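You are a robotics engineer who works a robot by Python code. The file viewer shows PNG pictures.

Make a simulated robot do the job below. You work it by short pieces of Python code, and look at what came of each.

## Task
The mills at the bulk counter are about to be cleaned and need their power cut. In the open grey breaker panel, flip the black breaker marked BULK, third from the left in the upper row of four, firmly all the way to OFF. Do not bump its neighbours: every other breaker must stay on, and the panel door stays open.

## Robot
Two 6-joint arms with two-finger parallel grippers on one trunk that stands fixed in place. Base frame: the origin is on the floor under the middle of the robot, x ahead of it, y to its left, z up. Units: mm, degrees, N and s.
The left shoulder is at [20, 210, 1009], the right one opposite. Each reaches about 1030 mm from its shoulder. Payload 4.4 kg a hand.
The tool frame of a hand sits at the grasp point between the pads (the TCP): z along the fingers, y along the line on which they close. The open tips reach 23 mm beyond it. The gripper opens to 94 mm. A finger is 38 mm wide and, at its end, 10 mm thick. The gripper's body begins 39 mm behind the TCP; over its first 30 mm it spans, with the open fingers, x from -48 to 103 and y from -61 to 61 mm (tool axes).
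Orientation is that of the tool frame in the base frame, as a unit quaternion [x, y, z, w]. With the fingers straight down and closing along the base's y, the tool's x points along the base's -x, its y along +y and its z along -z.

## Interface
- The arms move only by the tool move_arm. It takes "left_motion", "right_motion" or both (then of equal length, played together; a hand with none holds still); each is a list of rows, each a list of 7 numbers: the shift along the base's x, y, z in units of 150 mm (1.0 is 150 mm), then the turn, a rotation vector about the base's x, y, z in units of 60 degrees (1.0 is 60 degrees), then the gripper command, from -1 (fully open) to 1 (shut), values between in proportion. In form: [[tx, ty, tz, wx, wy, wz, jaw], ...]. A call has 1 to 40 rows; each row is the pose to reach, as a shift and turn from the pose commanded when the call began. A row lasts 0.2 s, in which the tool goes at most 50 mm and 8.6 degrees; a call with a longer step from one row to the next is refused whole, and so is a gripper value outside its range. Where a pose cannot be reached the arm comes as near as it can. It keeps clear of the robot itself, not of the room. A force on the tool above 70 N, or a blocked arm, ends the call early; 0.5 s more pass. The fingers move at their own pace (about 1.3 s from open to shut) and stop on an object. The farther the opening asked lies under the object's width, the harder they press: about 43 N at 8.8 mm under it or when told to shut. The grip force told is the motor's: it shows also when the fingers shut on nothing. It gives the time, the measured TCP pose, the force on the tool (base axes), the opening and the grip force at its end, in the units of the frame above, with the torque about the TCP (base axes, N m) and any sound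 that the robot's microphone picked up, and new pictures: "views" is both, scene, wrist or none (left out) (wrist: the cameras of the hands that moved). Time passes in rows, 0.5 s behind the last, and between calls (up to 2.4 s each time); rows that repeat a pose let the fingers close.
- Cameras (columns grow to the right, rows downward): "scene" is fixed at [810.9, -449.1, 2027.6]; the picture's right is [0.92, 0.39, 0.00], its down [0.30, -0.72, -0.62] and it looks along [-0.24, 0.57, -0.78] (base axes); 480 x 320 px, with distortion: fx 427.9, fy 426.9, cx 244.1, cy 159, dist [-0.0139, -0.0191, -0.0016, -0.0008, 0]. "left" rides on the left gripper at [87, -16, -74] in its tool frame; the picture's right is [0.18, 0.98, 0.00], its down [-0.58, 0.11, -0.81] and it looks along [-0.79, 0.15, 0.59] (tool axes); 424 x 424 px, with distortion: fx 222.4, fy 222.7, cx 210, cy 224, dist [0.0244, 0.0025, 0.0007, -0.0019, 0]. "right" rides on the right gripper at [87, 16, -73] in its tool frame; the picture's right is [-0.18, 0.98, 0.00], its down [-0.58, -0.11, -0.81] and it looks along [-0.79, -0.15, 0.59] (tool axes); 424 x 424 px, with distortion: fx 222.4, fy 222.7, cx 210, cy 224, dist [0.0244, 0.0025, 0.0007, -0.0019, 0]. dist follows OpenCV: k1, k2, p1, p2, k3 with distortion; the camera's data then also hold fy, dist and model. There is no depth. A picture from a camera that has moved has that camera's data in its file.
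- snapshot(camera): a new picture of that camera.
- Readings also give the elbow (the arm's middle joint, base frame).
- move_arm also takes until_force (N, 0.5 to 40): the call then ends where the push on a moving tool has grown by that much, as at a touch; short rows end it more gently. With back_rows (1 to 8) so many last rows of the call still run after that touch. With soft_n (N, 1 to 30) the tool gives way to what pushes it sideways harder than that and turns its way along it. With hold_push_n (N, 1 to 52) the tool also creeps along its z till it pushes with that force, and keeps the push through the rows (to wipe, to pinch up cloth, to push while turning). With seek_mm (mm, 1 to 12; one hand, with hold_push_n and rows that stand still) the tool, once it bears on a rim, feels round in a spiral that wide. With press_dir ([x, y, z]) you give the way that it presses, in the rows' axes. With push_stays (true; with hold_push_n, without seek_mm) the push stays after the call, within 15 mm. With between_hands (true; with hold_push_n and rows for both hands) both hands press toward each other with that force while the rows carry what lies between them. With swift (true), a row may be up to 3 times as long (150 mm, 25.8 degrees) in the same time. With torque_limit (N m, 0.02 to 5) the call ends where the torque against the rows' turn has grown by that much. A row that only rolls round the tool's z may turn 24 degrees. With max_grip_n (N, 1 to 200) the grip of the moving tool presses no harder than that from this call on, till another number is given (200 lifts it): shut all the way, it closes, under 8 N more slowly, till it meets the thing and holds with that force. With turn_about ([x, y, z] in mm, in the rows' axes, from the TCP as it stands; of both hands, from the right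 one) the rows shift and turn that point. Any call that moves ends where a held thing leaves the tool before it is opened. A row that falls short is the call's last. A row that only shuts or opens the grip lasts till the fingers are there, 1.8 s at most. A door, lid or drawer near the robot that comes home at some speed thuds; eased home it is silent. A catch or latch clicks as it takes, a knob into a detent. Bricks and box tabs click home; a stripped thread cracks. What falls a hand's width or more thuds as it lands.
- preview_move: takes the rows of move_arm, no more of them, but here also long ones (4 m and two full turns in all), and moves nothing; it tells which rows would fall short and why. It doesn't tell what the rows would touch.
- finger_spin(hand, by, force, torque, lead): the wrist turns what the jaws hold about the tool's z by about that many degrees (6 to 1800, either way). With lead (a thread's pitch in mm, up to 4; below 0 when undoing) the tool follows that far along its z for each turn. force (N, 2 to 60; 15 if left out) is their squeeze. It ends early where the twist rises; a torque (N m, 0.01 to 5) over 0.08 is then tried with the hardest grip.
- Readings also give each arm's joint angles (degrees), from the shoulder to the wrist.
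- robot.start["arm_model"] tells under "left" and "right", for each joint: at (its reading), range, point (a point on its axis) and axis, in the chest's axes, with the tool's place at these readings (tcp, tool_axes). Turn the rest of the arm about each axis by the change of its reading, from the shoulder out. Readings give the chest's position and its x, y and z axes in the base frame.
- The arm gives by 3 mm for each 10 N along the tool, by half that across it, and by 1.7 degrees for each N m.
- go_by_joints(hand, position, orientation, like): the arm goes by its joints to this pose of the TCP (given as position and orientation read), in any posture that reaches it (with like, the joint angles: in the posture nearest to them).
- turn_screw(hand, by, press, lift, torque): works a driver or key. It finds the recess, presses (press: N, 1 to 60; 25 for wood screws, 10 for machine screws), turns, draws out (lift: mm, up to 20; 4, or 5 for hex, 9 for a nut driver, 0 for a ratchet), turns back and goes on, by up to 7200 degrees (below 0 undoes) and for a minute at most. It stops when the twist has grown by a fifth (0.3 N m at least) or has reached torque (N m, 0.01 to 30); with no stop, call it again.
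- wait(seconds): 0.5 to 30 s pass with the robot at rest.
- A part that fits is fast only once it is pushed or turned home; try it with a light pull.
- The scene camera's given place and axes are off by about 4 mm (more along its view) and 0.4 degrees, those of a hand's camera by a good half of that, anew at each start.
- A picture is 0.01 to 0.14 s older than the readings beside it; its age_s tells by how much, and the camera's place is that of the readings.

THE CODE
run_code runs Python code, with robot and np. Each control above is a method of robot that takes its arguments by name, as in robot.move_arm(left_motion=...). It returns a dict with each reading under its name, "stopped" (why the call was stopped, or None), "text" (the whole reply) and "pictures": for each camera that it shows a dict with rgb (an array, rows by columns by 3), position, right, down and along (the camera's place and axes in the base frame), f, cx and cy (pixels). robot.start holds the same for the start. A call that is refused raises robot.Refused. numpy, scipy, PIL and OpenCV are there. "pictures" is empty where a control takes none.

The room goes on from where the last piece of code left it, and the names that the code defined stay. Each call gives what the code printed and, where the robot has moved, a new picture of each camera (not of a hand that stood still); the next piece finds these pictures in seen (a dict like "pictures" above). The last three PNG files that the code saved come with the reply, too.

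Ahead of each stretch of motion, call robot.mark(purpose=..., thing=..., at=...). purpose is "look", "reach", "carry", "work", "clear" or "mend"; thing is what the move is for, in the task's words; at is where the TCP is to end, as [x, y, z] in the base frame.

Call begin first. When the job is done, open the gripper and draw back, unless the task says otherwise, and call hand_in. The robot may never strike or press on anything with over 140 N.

Request:
begin()

```text
The code runs in /workdir/runs/start0.
time_s: 0.0
left_position: [424.4, 145.4, 1461.1]
left_orientation: [-0.013, 1.0, 0.0, 0.001]
left_wrist_force: [-0.7, -0.1, -0.9]
left_torque: [0.02, -0.01, -0.01]
left_grip_width: 94.0
left_grasp_force: 0.1
left_joint angles: [-42.3, 10.9, 0.0, 69.9, -15.9, 112.2, 39.4]
left_elbow: [113.7, 283.1, 1462.8]
right_position: [351.7, -101.5, 1485.5]
right_orientation: [-0.012, 1.0, 0.001, 0.001]
right_wrist_force: [-0.1, -0.5, 0.1]
right_torque: [0.0, 0.01, 0.02]
right_grip_width: 93.8
right_grasp_force: 0.1
right_joint angles: [-52.9, 7.9, 0.0, 72.3, -13.3, 115.2, 47.4]
right_elbow: [83.0, -286.2, 1467.5]
chest position: [-0.3, -0.1, 1008.6]
chest axes: [[1.0, 0.0, 0.0], [0.0, 1.0, 0.0], [0.0, 0.0, 1.0]]
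at 0 s; pictures: scene, right, left
```

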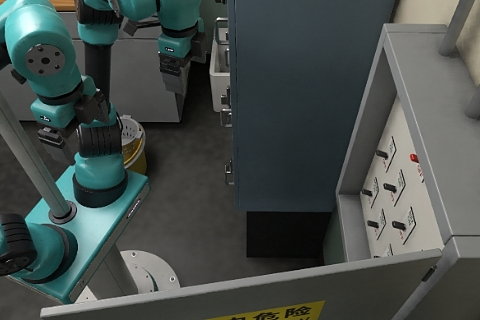

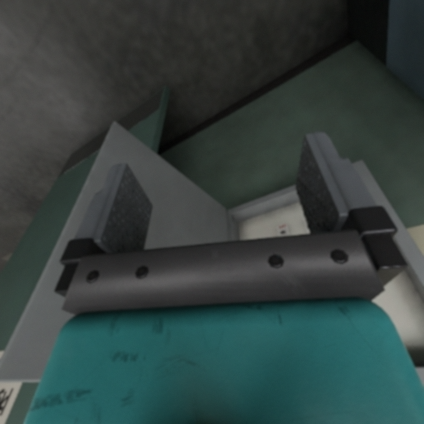

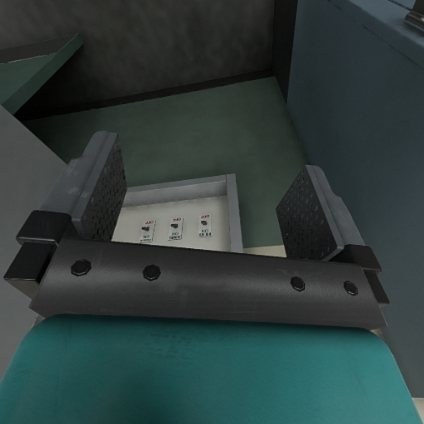

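```python
from PIL import Image
import cv2
S=robot.start
print(S.keys())
for k,p in S['pictures'].items():
    print(k,{a:b for a,b in p.items() if a!='rgb'})
    im=Image.fromarray(p['rgb']); im.resize((im.width*3,im.height*3),Image.LANCZOS).save(f'{k}.png')
print(S['arm_model'])
```

```text
dict_keys(['stopped', 'text', 'time_s', 'left_position', 'left_orientation', 'left_wrist_force', 'left_torque', 'left_grip_width', 'left_grasp_force', 'left_joint angles', 'left_elbow', 'right_position', 'right_orientation', 'right_wrist_force', 'right_torque', 'right_grip_width', 'right_grasp_force', 'right_joint angles', 'right_elbow', 'chest position', 'chest axes', 'pictures', 'arm_model'])
scene {'position': array([ 810.9, -449.1, 2027.6]), 'right': array([0.9218, 0.3876, 0.    ]), 'down': array([ 0.3034, -0.7215, -0.6224]), 'along': array([-0.2413,  0.5737, -0.7827]), 'f': 427.9, 'cx': 244.1, 'cy': 159.0, 'fy': 426.9, 'dist': array([-0.0139, -0.0191, -0.0016, -0.0008,  0.    ]), 'model': 'radial', 'age_s': 0.084}
right {'position': array([ 264.8,  -88.4, 1559. ]), 'right': array([0.1604, 0.9871, 0.0018]), 'down': array([ 0.5797, -0.0956,  0.8091]), 'along': array([ 0.7989, -0.1287, -0.5876]), 'f': 222.4, 'cx': 210.0, 'cy': 224.0, 'fy': 222.7, 'dist': array([ 0.0244,  0.0025,  0.0007, -0.0019,  0.    ]), 'model': 'radial', 'age_s': 0.083}
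left {'position': array([ 337.2,  127.4, 1534.1]), 'right': array([-2.102e-01,  9.777e-01, -4.000e-04]), 'down': array([0.5789, 0.1248, 0.8058]), 'along': array([ 0.7878,  0.1692, -0.5922]), 'f': 222.4, 'cx': 210.0, 'cy': 224.0, 'fy': 222.7, 'dist': array([ 0.0244,  0.0025,  0.0007, -0.0019,  0.    ]), 'model': 'radial', 'age_s': 0.081}
{'left': {'at': [-42.31, 10.93, 0.0, 69.9, -15.89, 112.2, 39.4], 'range': [[-129.0, 129.0], [-84.0, 118.0], [0.0, 0.0], [2.0, 147.0], [-164.0, 164.0], [-115.0, 115.0], [-172.0, 172.0]], 'point': [[20.0, 148.4, -167.7], [20.0, 209.6, 0.0], [39.7, 240.0, 135.5], [115.3, 282.9, 453.7], [197.0, 233.4, 535.0], [424.4, 145.6, 630.1], [424.4, 145.6, 560.1]], 'axis': [[0.0, 0.3429, 0.9394], [0.6732, 0.6947, -0.2536], [0.0, 0.0, 0.0], [0.6732, 0.6947, -0.2536], [-0.7301, 0.5696, -0.3776], [0.6152, 0.7884, -0.0001], [0.0002, 0.0, 1.0]], 'slides': [False, False, False, False, False, False, False], 'tcp': [424.3, 145.6, 453.1], 'tool_axes': [[-0.9997, -0.0251, 0.0002], [-0.0251, 0.9997, 0.0], [-0.0002, 0.0, -1.0]]}, 'right': {'at': [-52.9, 7.85, 0.0, 72.34, -13.31, 115.16, 47.38], 'range': [[-129.0, 129.0], [-84.0, 118.0], [0.0, 0.0], [2.0, 147.0], [-164.0, 164.0], [-115.0, 115.0], [-172.0, 172.0]], 'point': [[20.0, -148.4, -167.7], [20.0, -209.6, 0.0], [31.6, -242.9, 135.8], [83.0, -288.2, 458.5], [149.3, -226.7, 545.4], [352.2, -102.0, 653.7], [352.4, -101.8, 583.7]], 'axis': [[0.0, 0.3429, -0.9394], [-0.7976, 0.5666, 0.2068], [0.0, 0.0, 0.0], [-0.7976, 0.5666, 0.2068], [0.5944, 0.6799, 0.4295], [-0.7525, 0.6586, -0.0011], [0.004, 0.0028, -1.0]], 'slides': [False, False, False, False, False, False, False], 'tcp': [352.9, -101.5, 476.7], 'tool_axes': [[-0.9997, -0.025, -0.004], [-0.025, 0.9997, 0.0027], [0.004, 0.0028, -1.0]]}}
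at 0 s; pictures: scene.png, right.png, left.png
```

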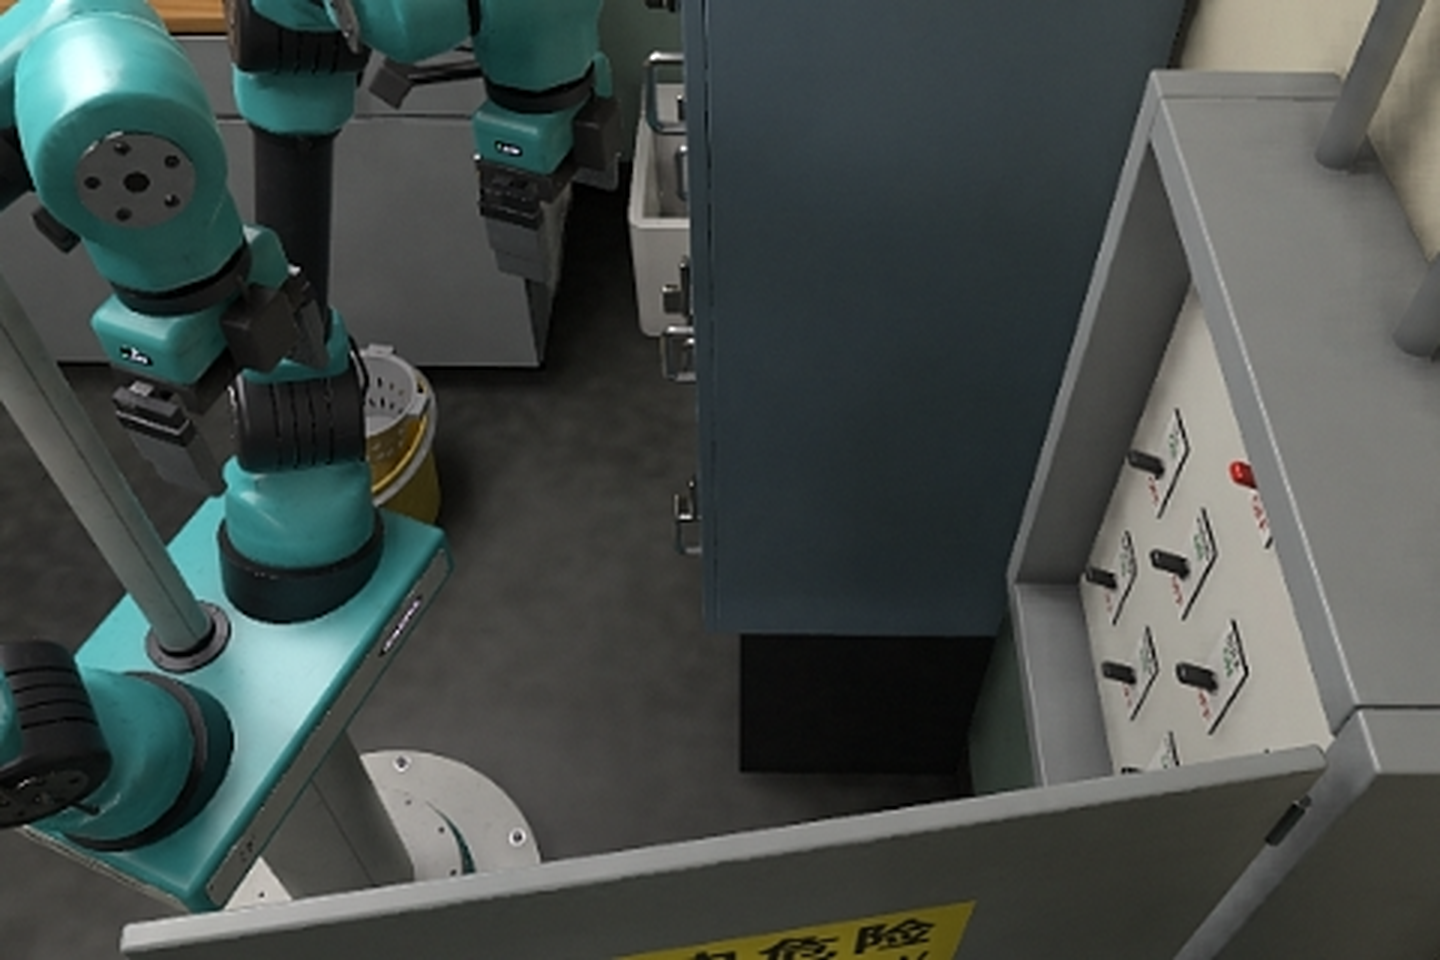

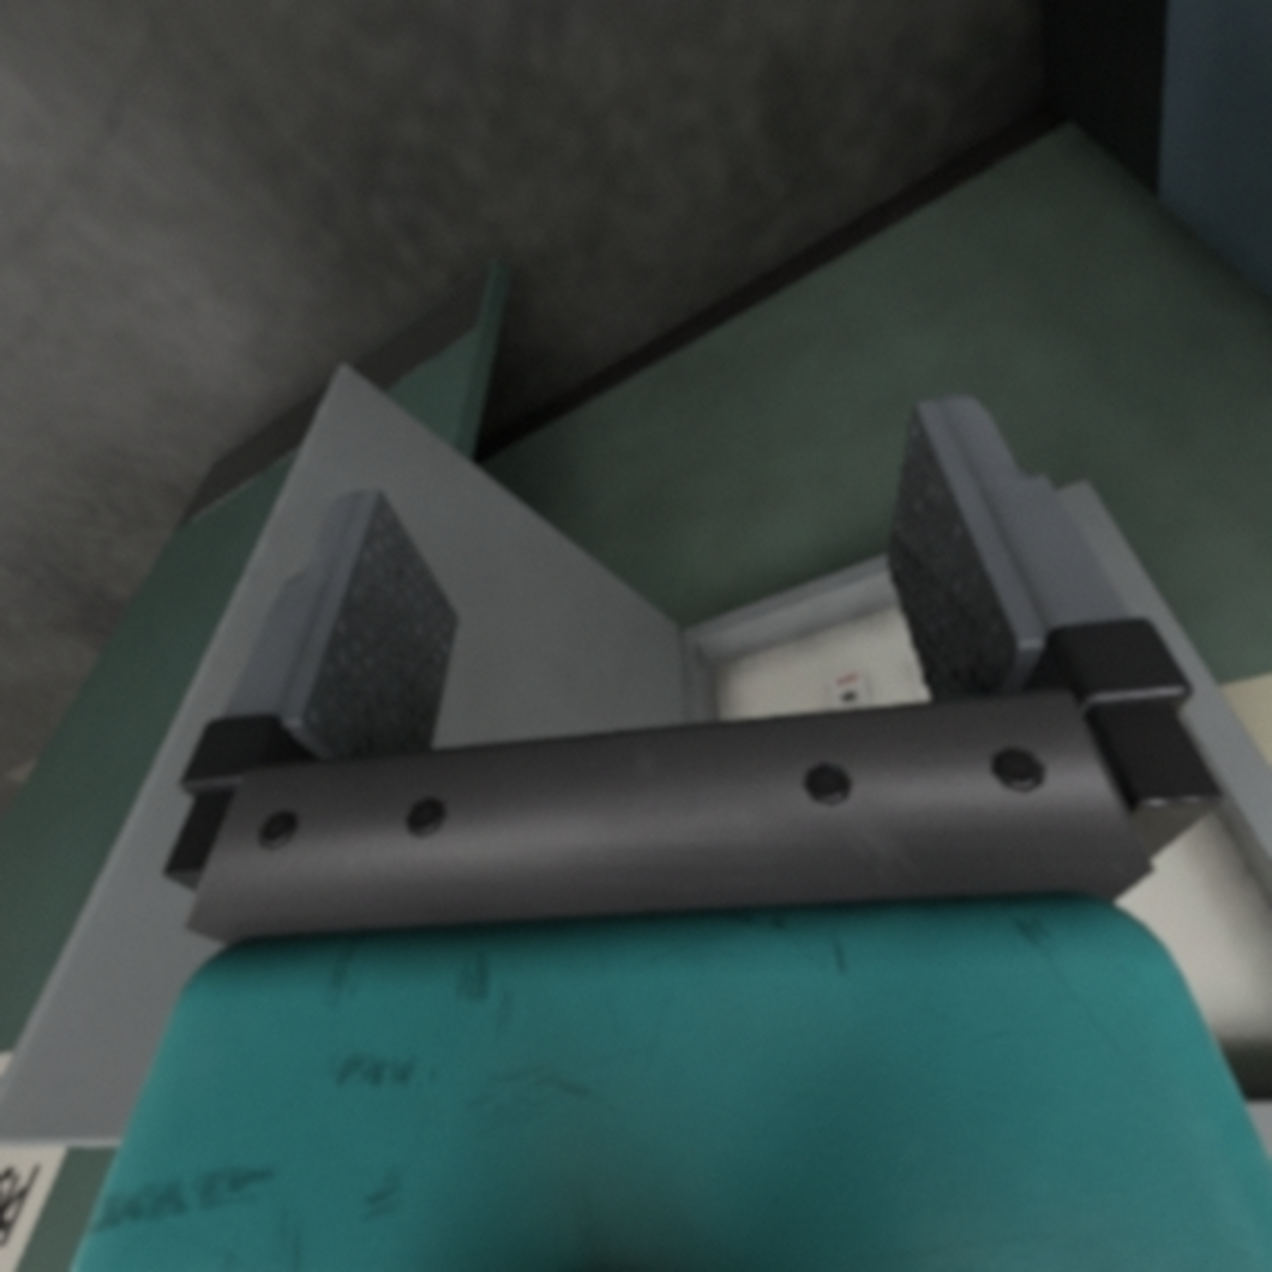

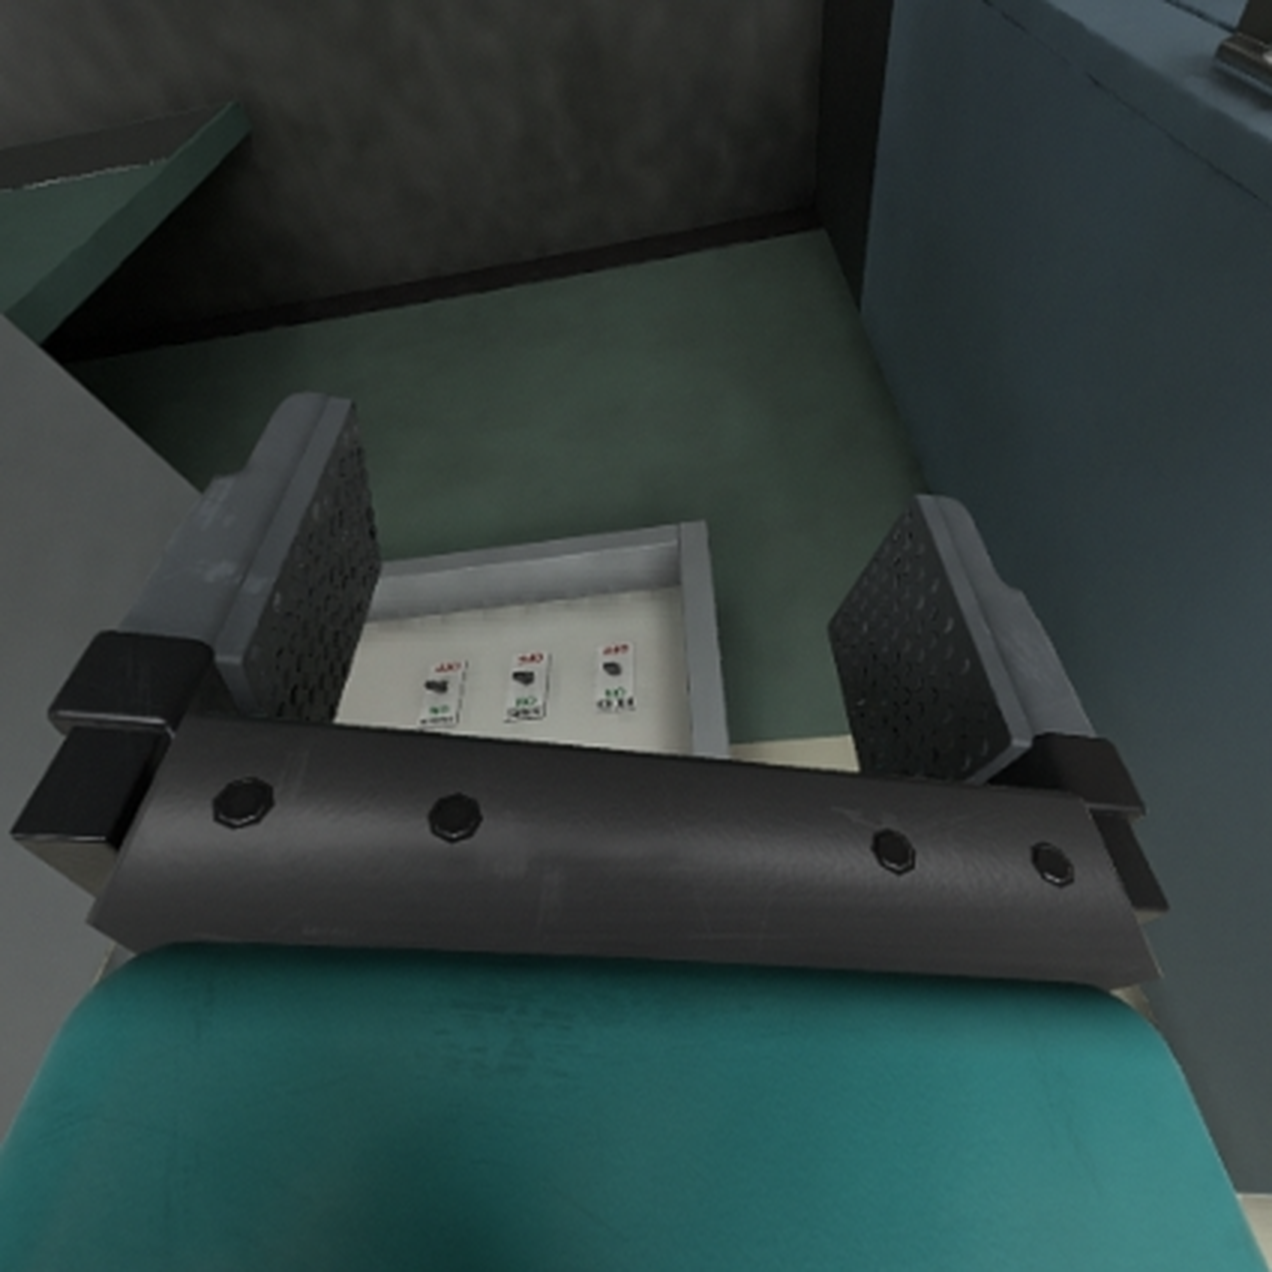

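```python
from scipy.spatial.transform import Rotation as R
np.set_printoptions(precision=2,suppress=True)
def ray(p,u,v):
    K=np.array([[p['f'],0,p['cx']],[0,p['fy'],p['cy']],[0,0,1]])
    x,y=cv2.undistortPoints(np.array([[[u,v]]],float),K,np.array(p['dist'],float))[0,0]
    d=np.array(p['right'])*x+np.array(p['down'])*y+np.array(p['along'])
    return np.array(p['position'],float),d/np.linalg.norm(d)
def proj(p,X):
    K=np.array([[p['f'],0,p['cx']],[0,p['fy'],p['cy']],[0,0,1]])
    X=np.atleast_2d(np.array(X,float))-p['position']
    c=np.stack([X@p['right'],X@p['down'],X@p['along']],1)
    return cv2.projectPoints(c,np.zeros(3),np.zeros(3),K,np.array(p['dist'],float))[0][:,0]
def tri(rs):
    A=np.zeros((3,3));b=np.zeros(3)
    for o,d in rs:
        M=np.eye(3)-np.outer(d,d);A+=M;b+=M@o
    X=np.linalg.solve(A,b)
    return X,[np.linalg.norm(np.cross(X-o,d)) for o,d in rs]
def crop(p,box,s,name,gamma=1.0):
    a=p['rgb'][box[1]:box[3],box[0]:box[2]]
    a=(255*(a/255.)**gamma).astype(np.uint8)
    im=Image.fromarray(a); im=im.resize((im.width*s,im.height*s),Image.BICUBIC); im.save(name); return im
P0=S['pictures']
def c3(u,v): return ((u+.5)/3-.5,(v+.5)/3-.5)
for n,a,b in [('l1',(1100,577),(612,668)),('l2',(1118,671),(523,679)),('l3',(1135,772),(436,686)),('corner',(1008,578),(706,521))]:
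    print(n,tri([ray(P0['scene'],*c3(*a)),ray(P0['left'],*c3(*b))]))
crop(P0['scene'],(330,110,450,270),8,'a.png')
crop(P0['left'],(110,160,260,260),8,'b.png')
```

```text
l1 (array([ 859.79,  221.33, 1139.24]), [np.float64(1.3909036579970941), np.float64(1.3909036579970768)])
l2 (array([ 892.95,  136.53, 1141.91]), [np.float64(1.1376287703072543), np.float64(1.1376287703073589)])
l3 (array([ 922.45,   52.73, 1144.  ]), [np.float64(2.7523297594854435), np.float64(2.7523297594855034)])
corner (array([785.93, 305.07, 983.64]), [np.float64(0.3552120764168643), np.float64(0.3552120764169651)])
at 0 s; pictures: a.png, b.png
```

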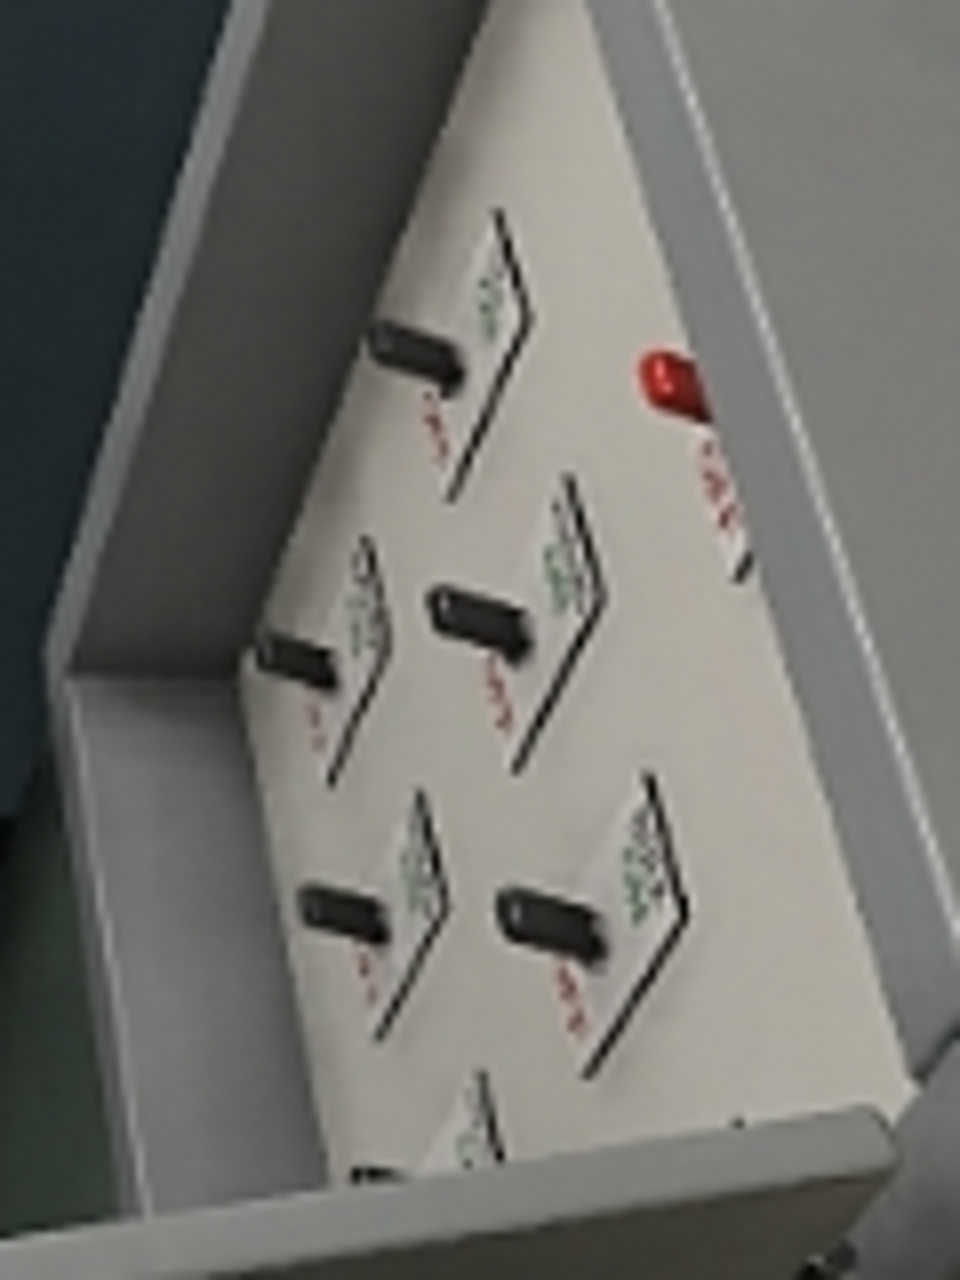

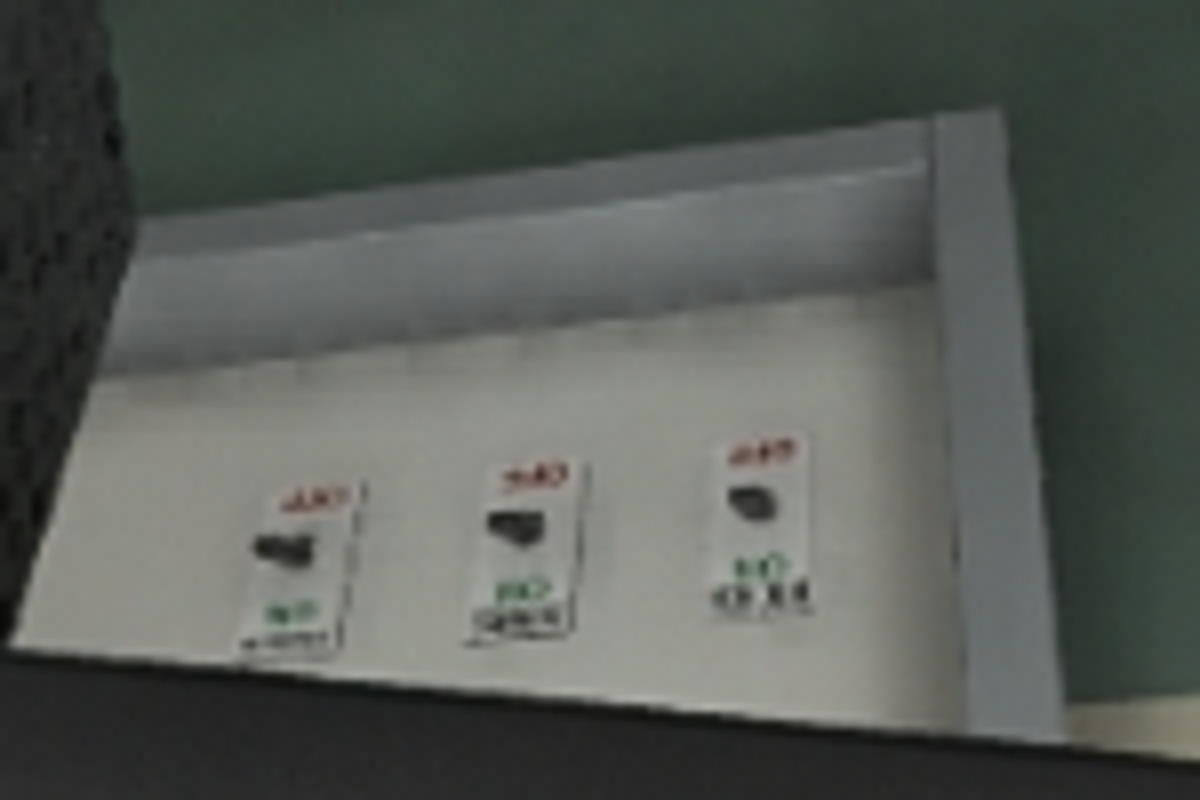

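```python
def hit(r,X0,n):
    o,d=r; return o+d*((np.array(X0)-o)@n)/(d@n)
Z=np.array([0,0,1.])
# floor/wall line in left and right
for k,a,b in [('left',(80,362),(822,228)),('right',(480,462),(1070,122))]:
    A=hit(ray(P0[k],*c3(*a)),[0,0,80],Z);B=hit(ray(P0[k],*c3(*b)),[0,0,80],Z)
    print(k,A,B,np.degrees(np.arctan2(-(B-A)[0],(B-A)[1])))
A=hit(ray(P0['left'],*c3(384,560)),[0,0,984],Z);B=hit(ray(P0['left'],*c3(706,521)),[0,0,984],Z)
print(A,B,np.degrees(np.arctan2(-(B-A)[0],(B-A)[1])))
th=np.radians(21);n=np.array([np.cos(th),np.sin(th),0]);l=np.array([-np.sin(th),np.cos(th),0])
def loc(X): return np.array([X@n,X@l,X[2]])
X0=np.array([892.95,136.53,1141.9]);C=np.array([785.93,305.07,983.64])
print('l2',loc(X0),'corner',loc(C))
for nm,a in [('u1',(1143,462)),('u2',(1167,562)),('u3',(1195,675)),('red',(1245,473))]:
    X=hit(ray(P0['scene'],*c3(*a)),X0,n);print(nm,X,loc(X))
for nm,a in [('tl',(1153,73)),('tr',(1378,770)),('hinge top',(1322,748))]:
    X=hit(ray(P0['scene'],*c3(*a)),C,n);print(nm,X,loc(X))
zt=X[2]
for zz in (zt,1620):
  for a in [(1322,748),(123,926)]:
    X=hit(ray(P0['scene'],*c3(*a)),[0,0,zz],Z);print('door',X,loc(X))
for a in [(343,364),(682,628)]:
    X=hit(ray(P0['right'],*c3(*a)),[0,0,984],Z);print('door bottom',X,loc(X))
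for a in [(740,771),(970,771)]:
    X=hit(ray(P0['scene'],*c3(*a)),[0,0,0],Z);print('cab',X,loc(X))
for h in ('left','right'): print(h,loc(np.array(S[h+'_position'])))
```

```text
left [1389.66 -894.86   80.  ] [785.82 599.45  80.  ] 22.003347572985657
right [1283.6  -651.56   80.  ] [784.98 609.03  80.  ] 21.581187447457268
[917.5  -32.53 984.  ] [785.92 305.28 984.  ] 21.281004379869852
l2 [ 882.57 -192.54 1141.9 ] corner [843.06   3.16 983.64]
u1 [ 858.53  226.19 1286.95] [ 882.57  -96.51 1286.95]
u2 [ 892.27  138.31 1291.61] [ 882.57 -190.63 1291.61]
u3 [ 925.87   50.76 1297.9 ] [ 882.57 -284.42 1297.9 ]
red [ 906.15  102.14 1439.42] [ 882.57 -229.38 1439.42]
tl [ 782.18  314.84 1546.47] [ 843.06   13.62 1546.47]
tr [ 959.11 -146.07 1562.88] [ 843.06 -480.08 1562.88]
hinge top [ 948.34 -118.03 1522.12] [ 843.06 -450.05 1522.12]
door [ 948.34 -118.03 1522.12] [ 843.06 -450.05 1522.12]
door [ 520.69 -381.85 1522.12] [ 349.26 -543.09 1522.12]
door [ 921.73 -182.14 1620.  ] [ 795.23 -500.36 1620.  ]
door [ 576.88 -394.88 1620.  ] [ 397.06 -575.38 1620.  ]
door bottom [ 543.76 -391.68  984.  ] [ 367.28 -560.54  984.  ]
door bottom [ 956.36 -130.3   984.  ] [ 846.15 -464.37  984.  ]
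cab [445.2  450.06   0.  ] [576.92 260.63   0.  ]
cab [808.18 602.05   0.  ] [970.26 272.43   0.  ]
left [ 448.32  -16.35 1461.1 ]
right [ 291.97 -220.8  1485.5 ]
at 0 s; pictures: none, as the robot has not moved
```

```python
th=np.radians(21.5);n=np.array([np.cos(th),np.sin(th),0]);l=np.array([-np.sin(th),np.cos(th),0])
def loc(X): X=np.array(X,float); return np.array([X@n,X@l,X[2]])
def glob(a): return a[0]*n+a[1]*l+a[2]*Z
def ori(pitch):
    p=np.radians(pitch); z=n*np.cos(p)-Z*np.sin(p); y=l; x=np.cross(y,z)
    return R.from_matrix(np.stack([x,y,z],1))
def ease(N):
    t=np.arange(1,N+1)/N; return 0.5-0.5*np.cos(np.pi*t)
def rows_to(p0,r0,p1,r1,N,j0,j1):
    rv=(r1*r0.inv()).as_rotvec(degrees=True)
    return [list((p1-p0)*s/150)+list(rv*s/60)+[float(j0+(j1-j0)*min(1,(i+1)/(0.7*N)))] for i,s in enumerate(ease(N))]
print(loc([923,53,1293]))
p0=np.array(S['left_position']);r0=R.from_quat(S['left_orientation'])
p1=glob([775,-289,1338]);r1=ori(12)
rows=rows_to(p0,r0,p1,r1,17,-1,1)
a=np.array(rows);print(p1,np.linalg.norm(np.diff(a[:,:3],axis=0),axis=1).max()*150,np.linalg.norm(np.diff(a[:,3:6],axis=0),axis=1).max()*60)
print(robot.preview_move(left_motion=rows)['text'])
ext=rows+[list((glob(q)-p0)/150)+rows[-1][3:] for q in ([820,-289,1338],[865,-289,1338],[865,-289,1290])]
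print(robot.preview_move(left_motion=ext)['text'])
```

```text
[ 878.2  -288.97 1293.  ]
[ 826.99   15.15 1338.  ] 40.66093441933171 7.383104905104294
every row is in reach
every row is in reach
at 0 s; pictures: scene
```

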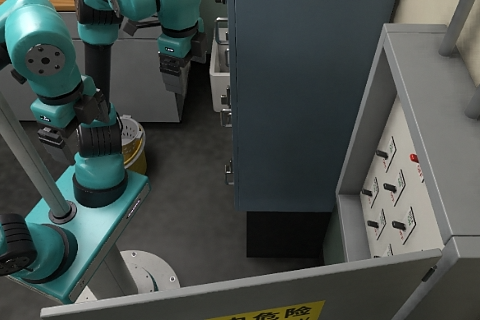

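```python
robot.mark(purpose="reach",thing="black breaker marked BULK",at=[float(v) for v in p1])
r=robot.move_arm(left_motion=rows,views="both")
print(r['text']);P1=r['pictures'];R1=r
cur_p,cur_r=p1.copy(),r1
im=Image.fromarray(P1['left']['rgb']).resize((1272,1272),Image.LANCZOS);im.rotate(180).save('a.png')
crop(P1['scene'],(240,80,480,300),5,'b.png')
```

```text
time_s: 3.9
left_position: [826.6, 15.1, 1339.4]
left_orientation: [-0.145, 0.764, 0.119, 0.617]
left_wrist_force: [0.5, 0.5, 0.5]
left_torque: [0.01, -0.04, 0.02]
left_grip_width: 0.1
left_grasp_force: 33.7
left_joint angles: [-28.6, 44.9, 0.0, 68.4, -102.0, 54.4, 97.0]
left_elbow: [335.1, 152.0, 1351.9]
right_position: [351.7, -101.5, 1485.5]
right_orientation: [-0.012, 1.0, 0.001, 0.001]
right_wrist_force: [0.2, -0.2, 0.5]
right_torque: [0.0, -0.01, -0.02]
right_grip_width: 93.8
right_grasp_force: 0.1
right_joint angles: [-52.9, 7.9, 0.0, 72.3, -13.3, 115.2, 47.4]
right_elbow: [83.0, -286.2, 1467.5]
left joints allow a turn about the tool's z of: [270.0, -70.0]
chest position: [-0.3, -0.1, 1008.6]
chest axes: [[1.0, 0.0, 0.0], [0.0, 1.0, 0.0], [0.0, 0.0, 1.0]]
at 4 s; pictures: scene, left, a.png, b.png
```

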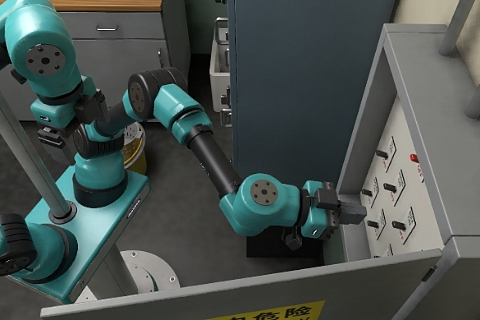

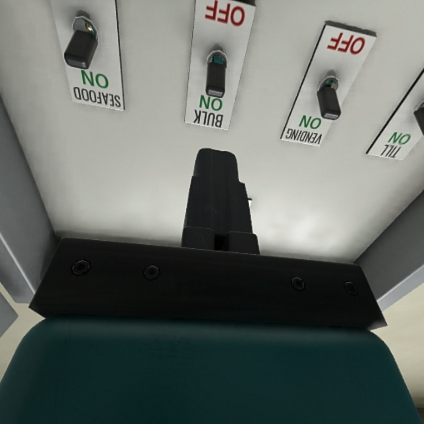

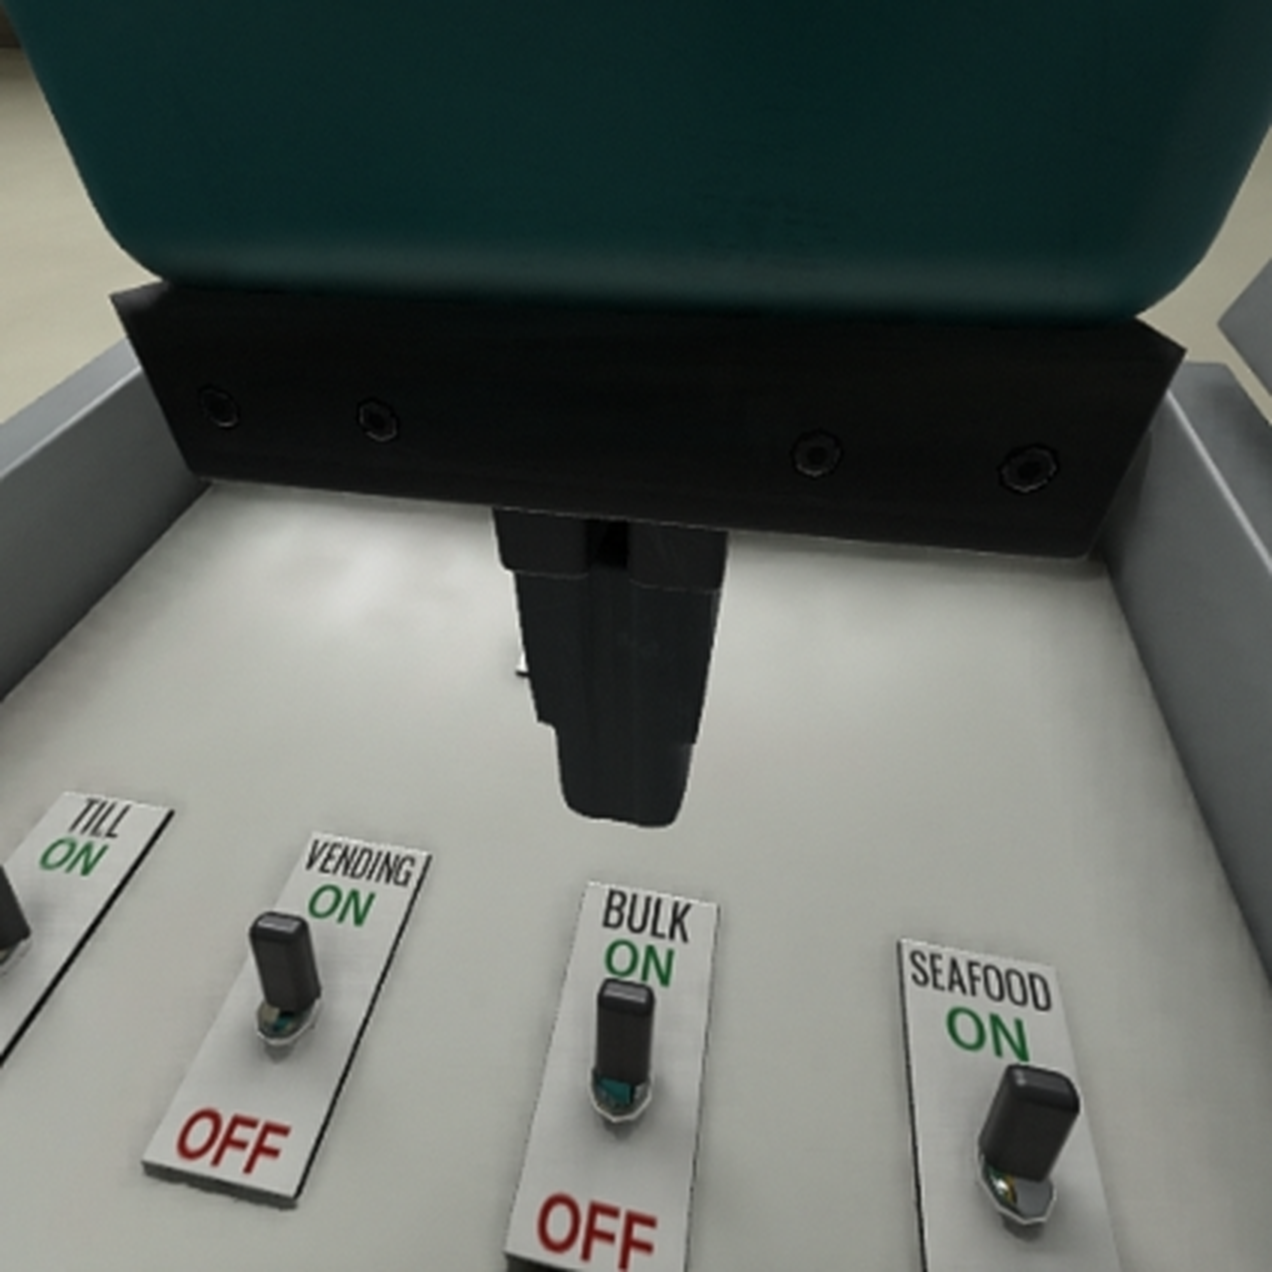

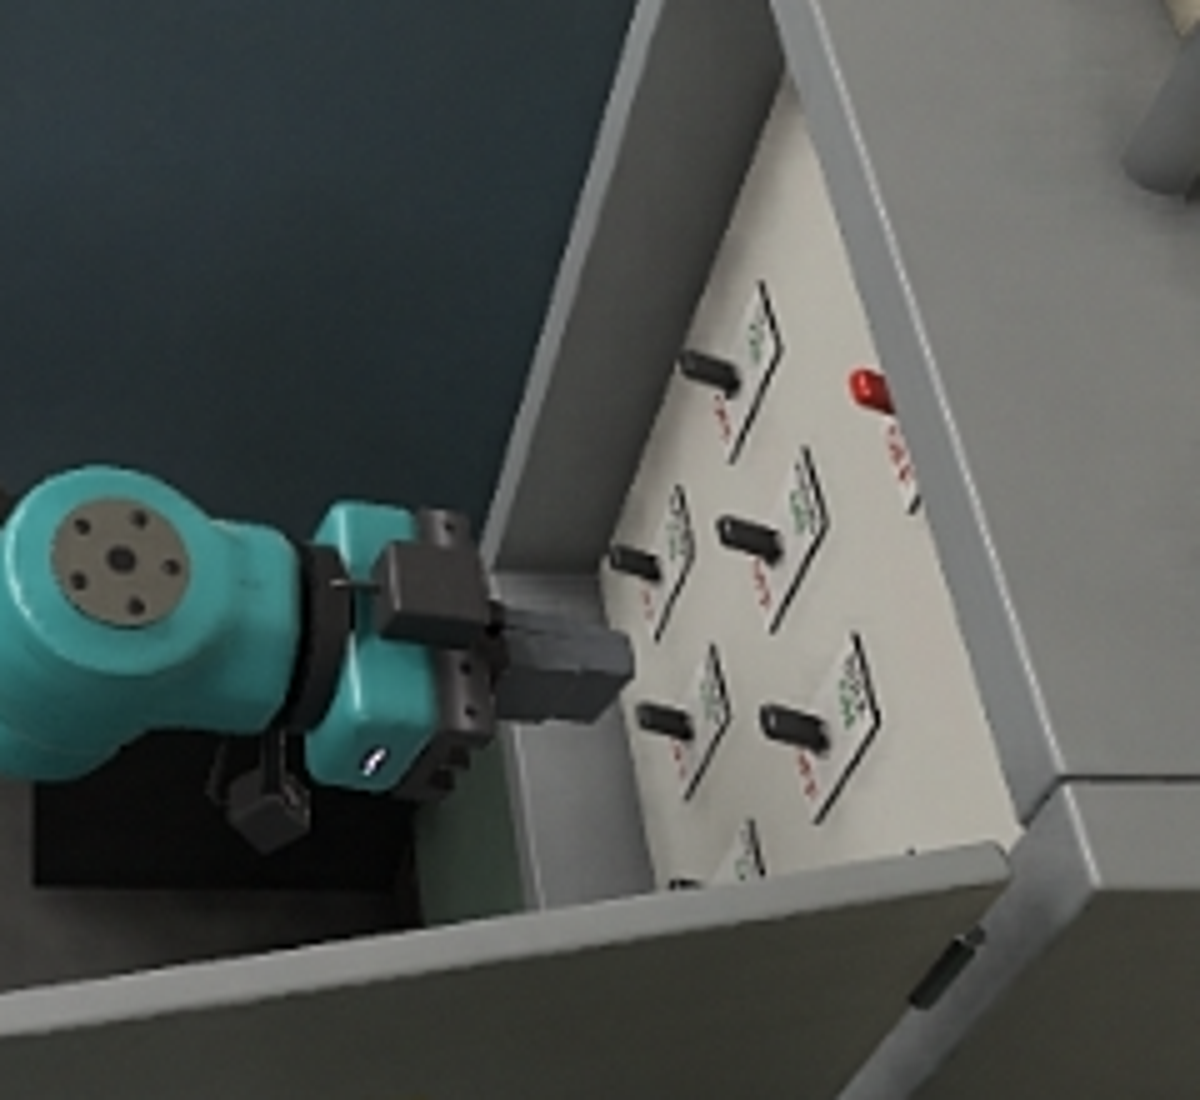

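```python
def avg(cam,N=4):
    ps=[robot.snapshot(camera=cam)['pictures'][cam] for _ in range(N)]
    p=dict(ps[0]);p['rgb']=np.mean([q['rgb'] for q in ps],0).astype(np.uint8);return p
L1=avg('left');S1=avg('scene')
def cr(u,v): return c3(1271-u,1271-v)
def c5(u,v): return (240+(u+.5)/5-.5,80+(v+.5)/5-.5)
for nm,a,b in [('bulk TL',(589,882),(855,633)),('bulk TR',(719,903),(876,718)),('vend TL',(314,832),(805,448)),('vend TR',(428,852),(824,522)),('vend BR',(295,1197),(770,632)),('till TL',(66,792),(760,283)),('till TR',(170,808),(779,347)),('bulk tip',(627,990),(767,718)),('vend tip',(277,922),(723,529)),('finger low',(620,823),(592,712))]:
    X,e=tri([ray(L1,*cr(*a)),ray(S1,*c5(*b))]);print(nm,loc(X),np.round(e,1))
rt=R.from_quat(R1['left_orientation']);pt=np.array(R1['left_position'])
print(loc(pt),loc(pt+rt.apply([19,0,23])))
from PIL import ImageDraw
def show(p,box,s,name,pts,gamma=1):
    im=crop(p,box,s,name,gamma);d=ImageDraw.Draw(im)
    for u,v in (proj(p,pts) if len(pts) else []):
        x=(u-box[0]+.5)*s;y=(v-box[1]+.5)*s;d.ellipse([x-3,y-3,x+3,y+3],fill=(255,255,0))
    im.save(name)
F=[pt+rt.apply([x,y,23]) for x in(-19,19) for y in (-10,0,10)]
show(S1,(330,190,430,260),12,'a.png',F,0.7)
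show(L1,(160,0,280,200),6,'b.png',F,0.6)
```

```text
bulk TL [ 897.08 -269.91 1335.31] [2.7 2.7]
bulk TR [ 896.7  -309.11 1336.45] [1.4 1.4]
vend TL [ 894.7  -179.43 1334.62] [4.3 4.3]
vend TR [ 895.4  -217.58 1335.13] [3.2 3.2]
vend BR [ 896.7  -217.56 1253.75] [3.1 3.1]
till TL [ 892.85  -89.87 1334.11] [4.2 4.2]
till TR [ 894.22 -126.87 1334.91] [3.7 3.7]
bulk tip [ 868.78 -289.49 1303.43] [2.4 2.4]
vend tip [ 866.56 -198.49 1302.58] [3.6 3.6]
finger low [ 797.41 -291.89 1313.52] [4.4 4.4]
[ 774.62 -288.9  1339.4 ] [ 793.12 -288.79 1315.99]
at 4 s; pictures: a.png, b.png
```

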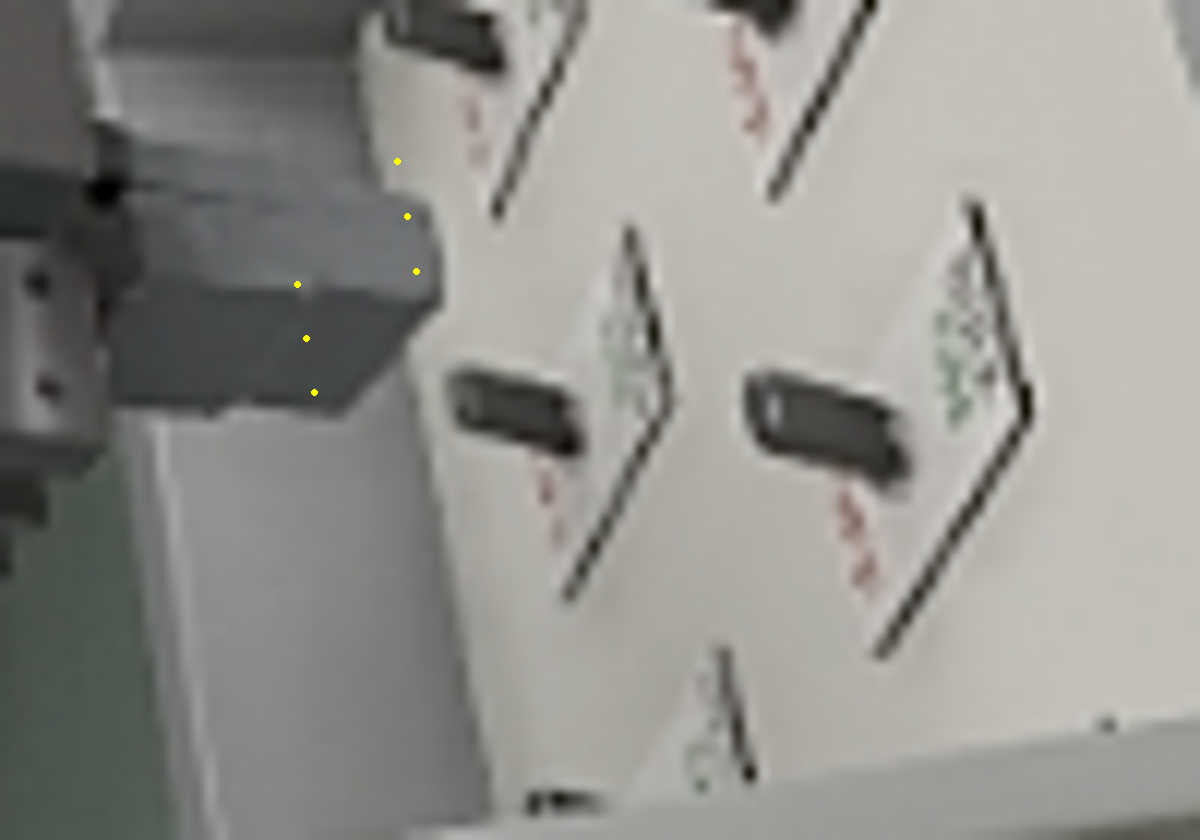

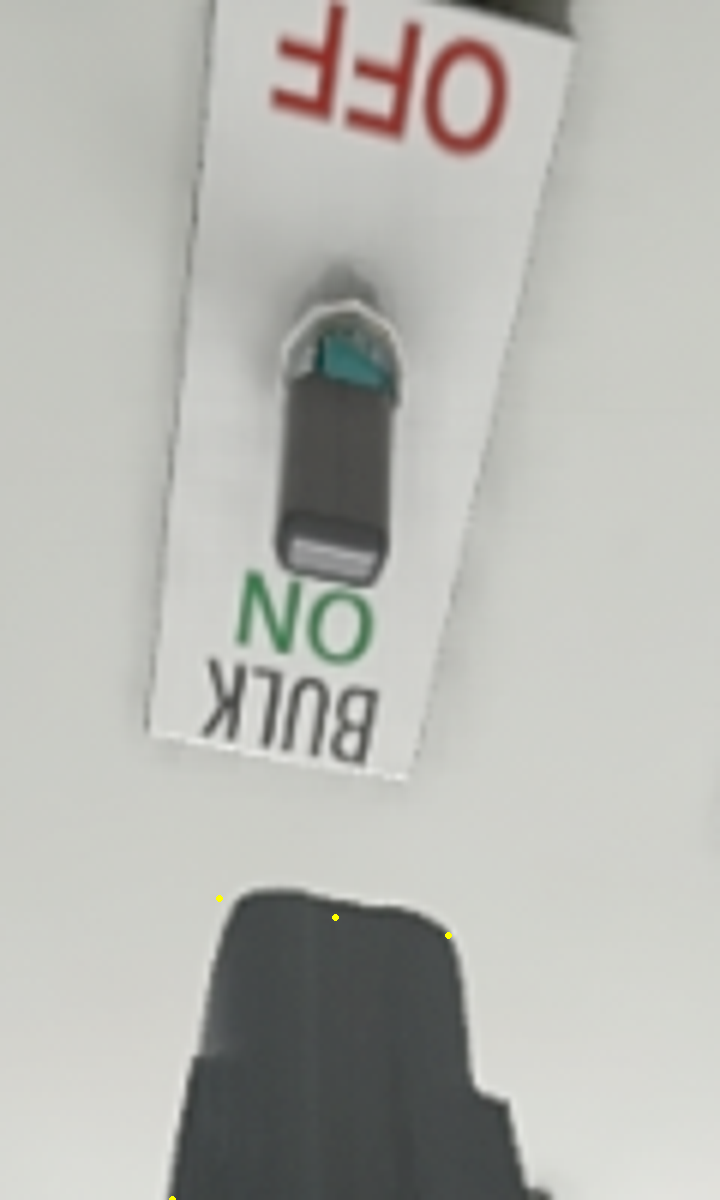

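```python
S1c=dict(S1);S1c['cx']+=2.2;S1c['cy']+=2.3
for nm,a,b in [('bulk TL',(589,882),(855,633)),('bulk TR',(719,903),(876,718)),('vend TL',(314,832),(805,448)),('bulk tip',(627,990),(767,718))]:
    X,e=tri([ray(L1,*cr(*a)),ray(S1c,*c5(*b))]);print(nm,loc(X),np.round(e,1))
print('pivot',loc(hit(ray(L1,*cr(621,1093)),glob([891,0,0]),n)))
p2=glob([858.5,-289.3,1338])
robot.mark(purpose="reach",thing="black breaker marked BULK",at=[float(v) for v in p2])
r=robot.move_arm(left_motion=rows_to(cur_p,cur_r,p2,cur_r,7,1,1),views="both")
print(r['text']);R2=r;cur_p=p2.copy()
L2=avg('left');S2=avg('scene')
print(loc(r['left_position']))
Image.fromarray((255*(L2['rgb']/255.)**0.7).astype(np.uint8)).resize((1272,1272),Image.LANCZOS).rotate(180).save('a.png')
crop(S2,(350,180,450,260),12,'b.png',0.7)
```

```text
bulk TL [ 894.04 -268.03 1335.71] [0. 0.]
bulk TR [ 893.46 -307.02 1336.58] [0.9 0.9]
vend TL [ 892.35 -177.4  1335.46] [1.1 1.1]
bulk tip [ 865.25 -287.58 1303.95] [0.1 0.1]
pivot [ 891.   -288.   1286.73]
time_s: 5.7
left_position: [903.0, 46.7, 1338.6]
left_orientation: [-0.146, 0.765, 0.119, 0.616]
left_wrist_force: [0.0, 0.8, 0.7]
left_torque: [-0.02, 0.03, -0.01]
left_grip_width: 0.1
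left_grasp_force: 33.4
left_joint angles: [-25.0, 57.1, 0.0, 42.5, -92.5, 49.1, 80.2]
left_elbow: [395.5, 119.2, 1275.8]
right_position: [351.7, -101.5, 1485.5]
right_orientation: [-0.012, 1.0, 0.001, 0.001]
right_wrist_force: [0.2, 0.5, 0.6]
right_torque: [0.0, 0.01, 0.02]
right_grip_width: 93.8
right_grasp_force: 0.0
right_joint angles: [-52.9, 7.9, 0.0, 72.3, -13.3, 115.2, 47.4]
right_elbow: [83.0, -286.2, 1467.5]
left joints allow a turn about the tool's z of: [250.0, -90.0]
chest position: [-0.3, -0.1, 1008.6]
chest axes: [[1.0, 0.0, 0.0], [0.0, 1.0, 0.0], [0.0, 0.0, 1.0]]
[ 857.28 -287.5  1338.6 ]
at 6 s; pictures: scene, left, a.png, b.png
```

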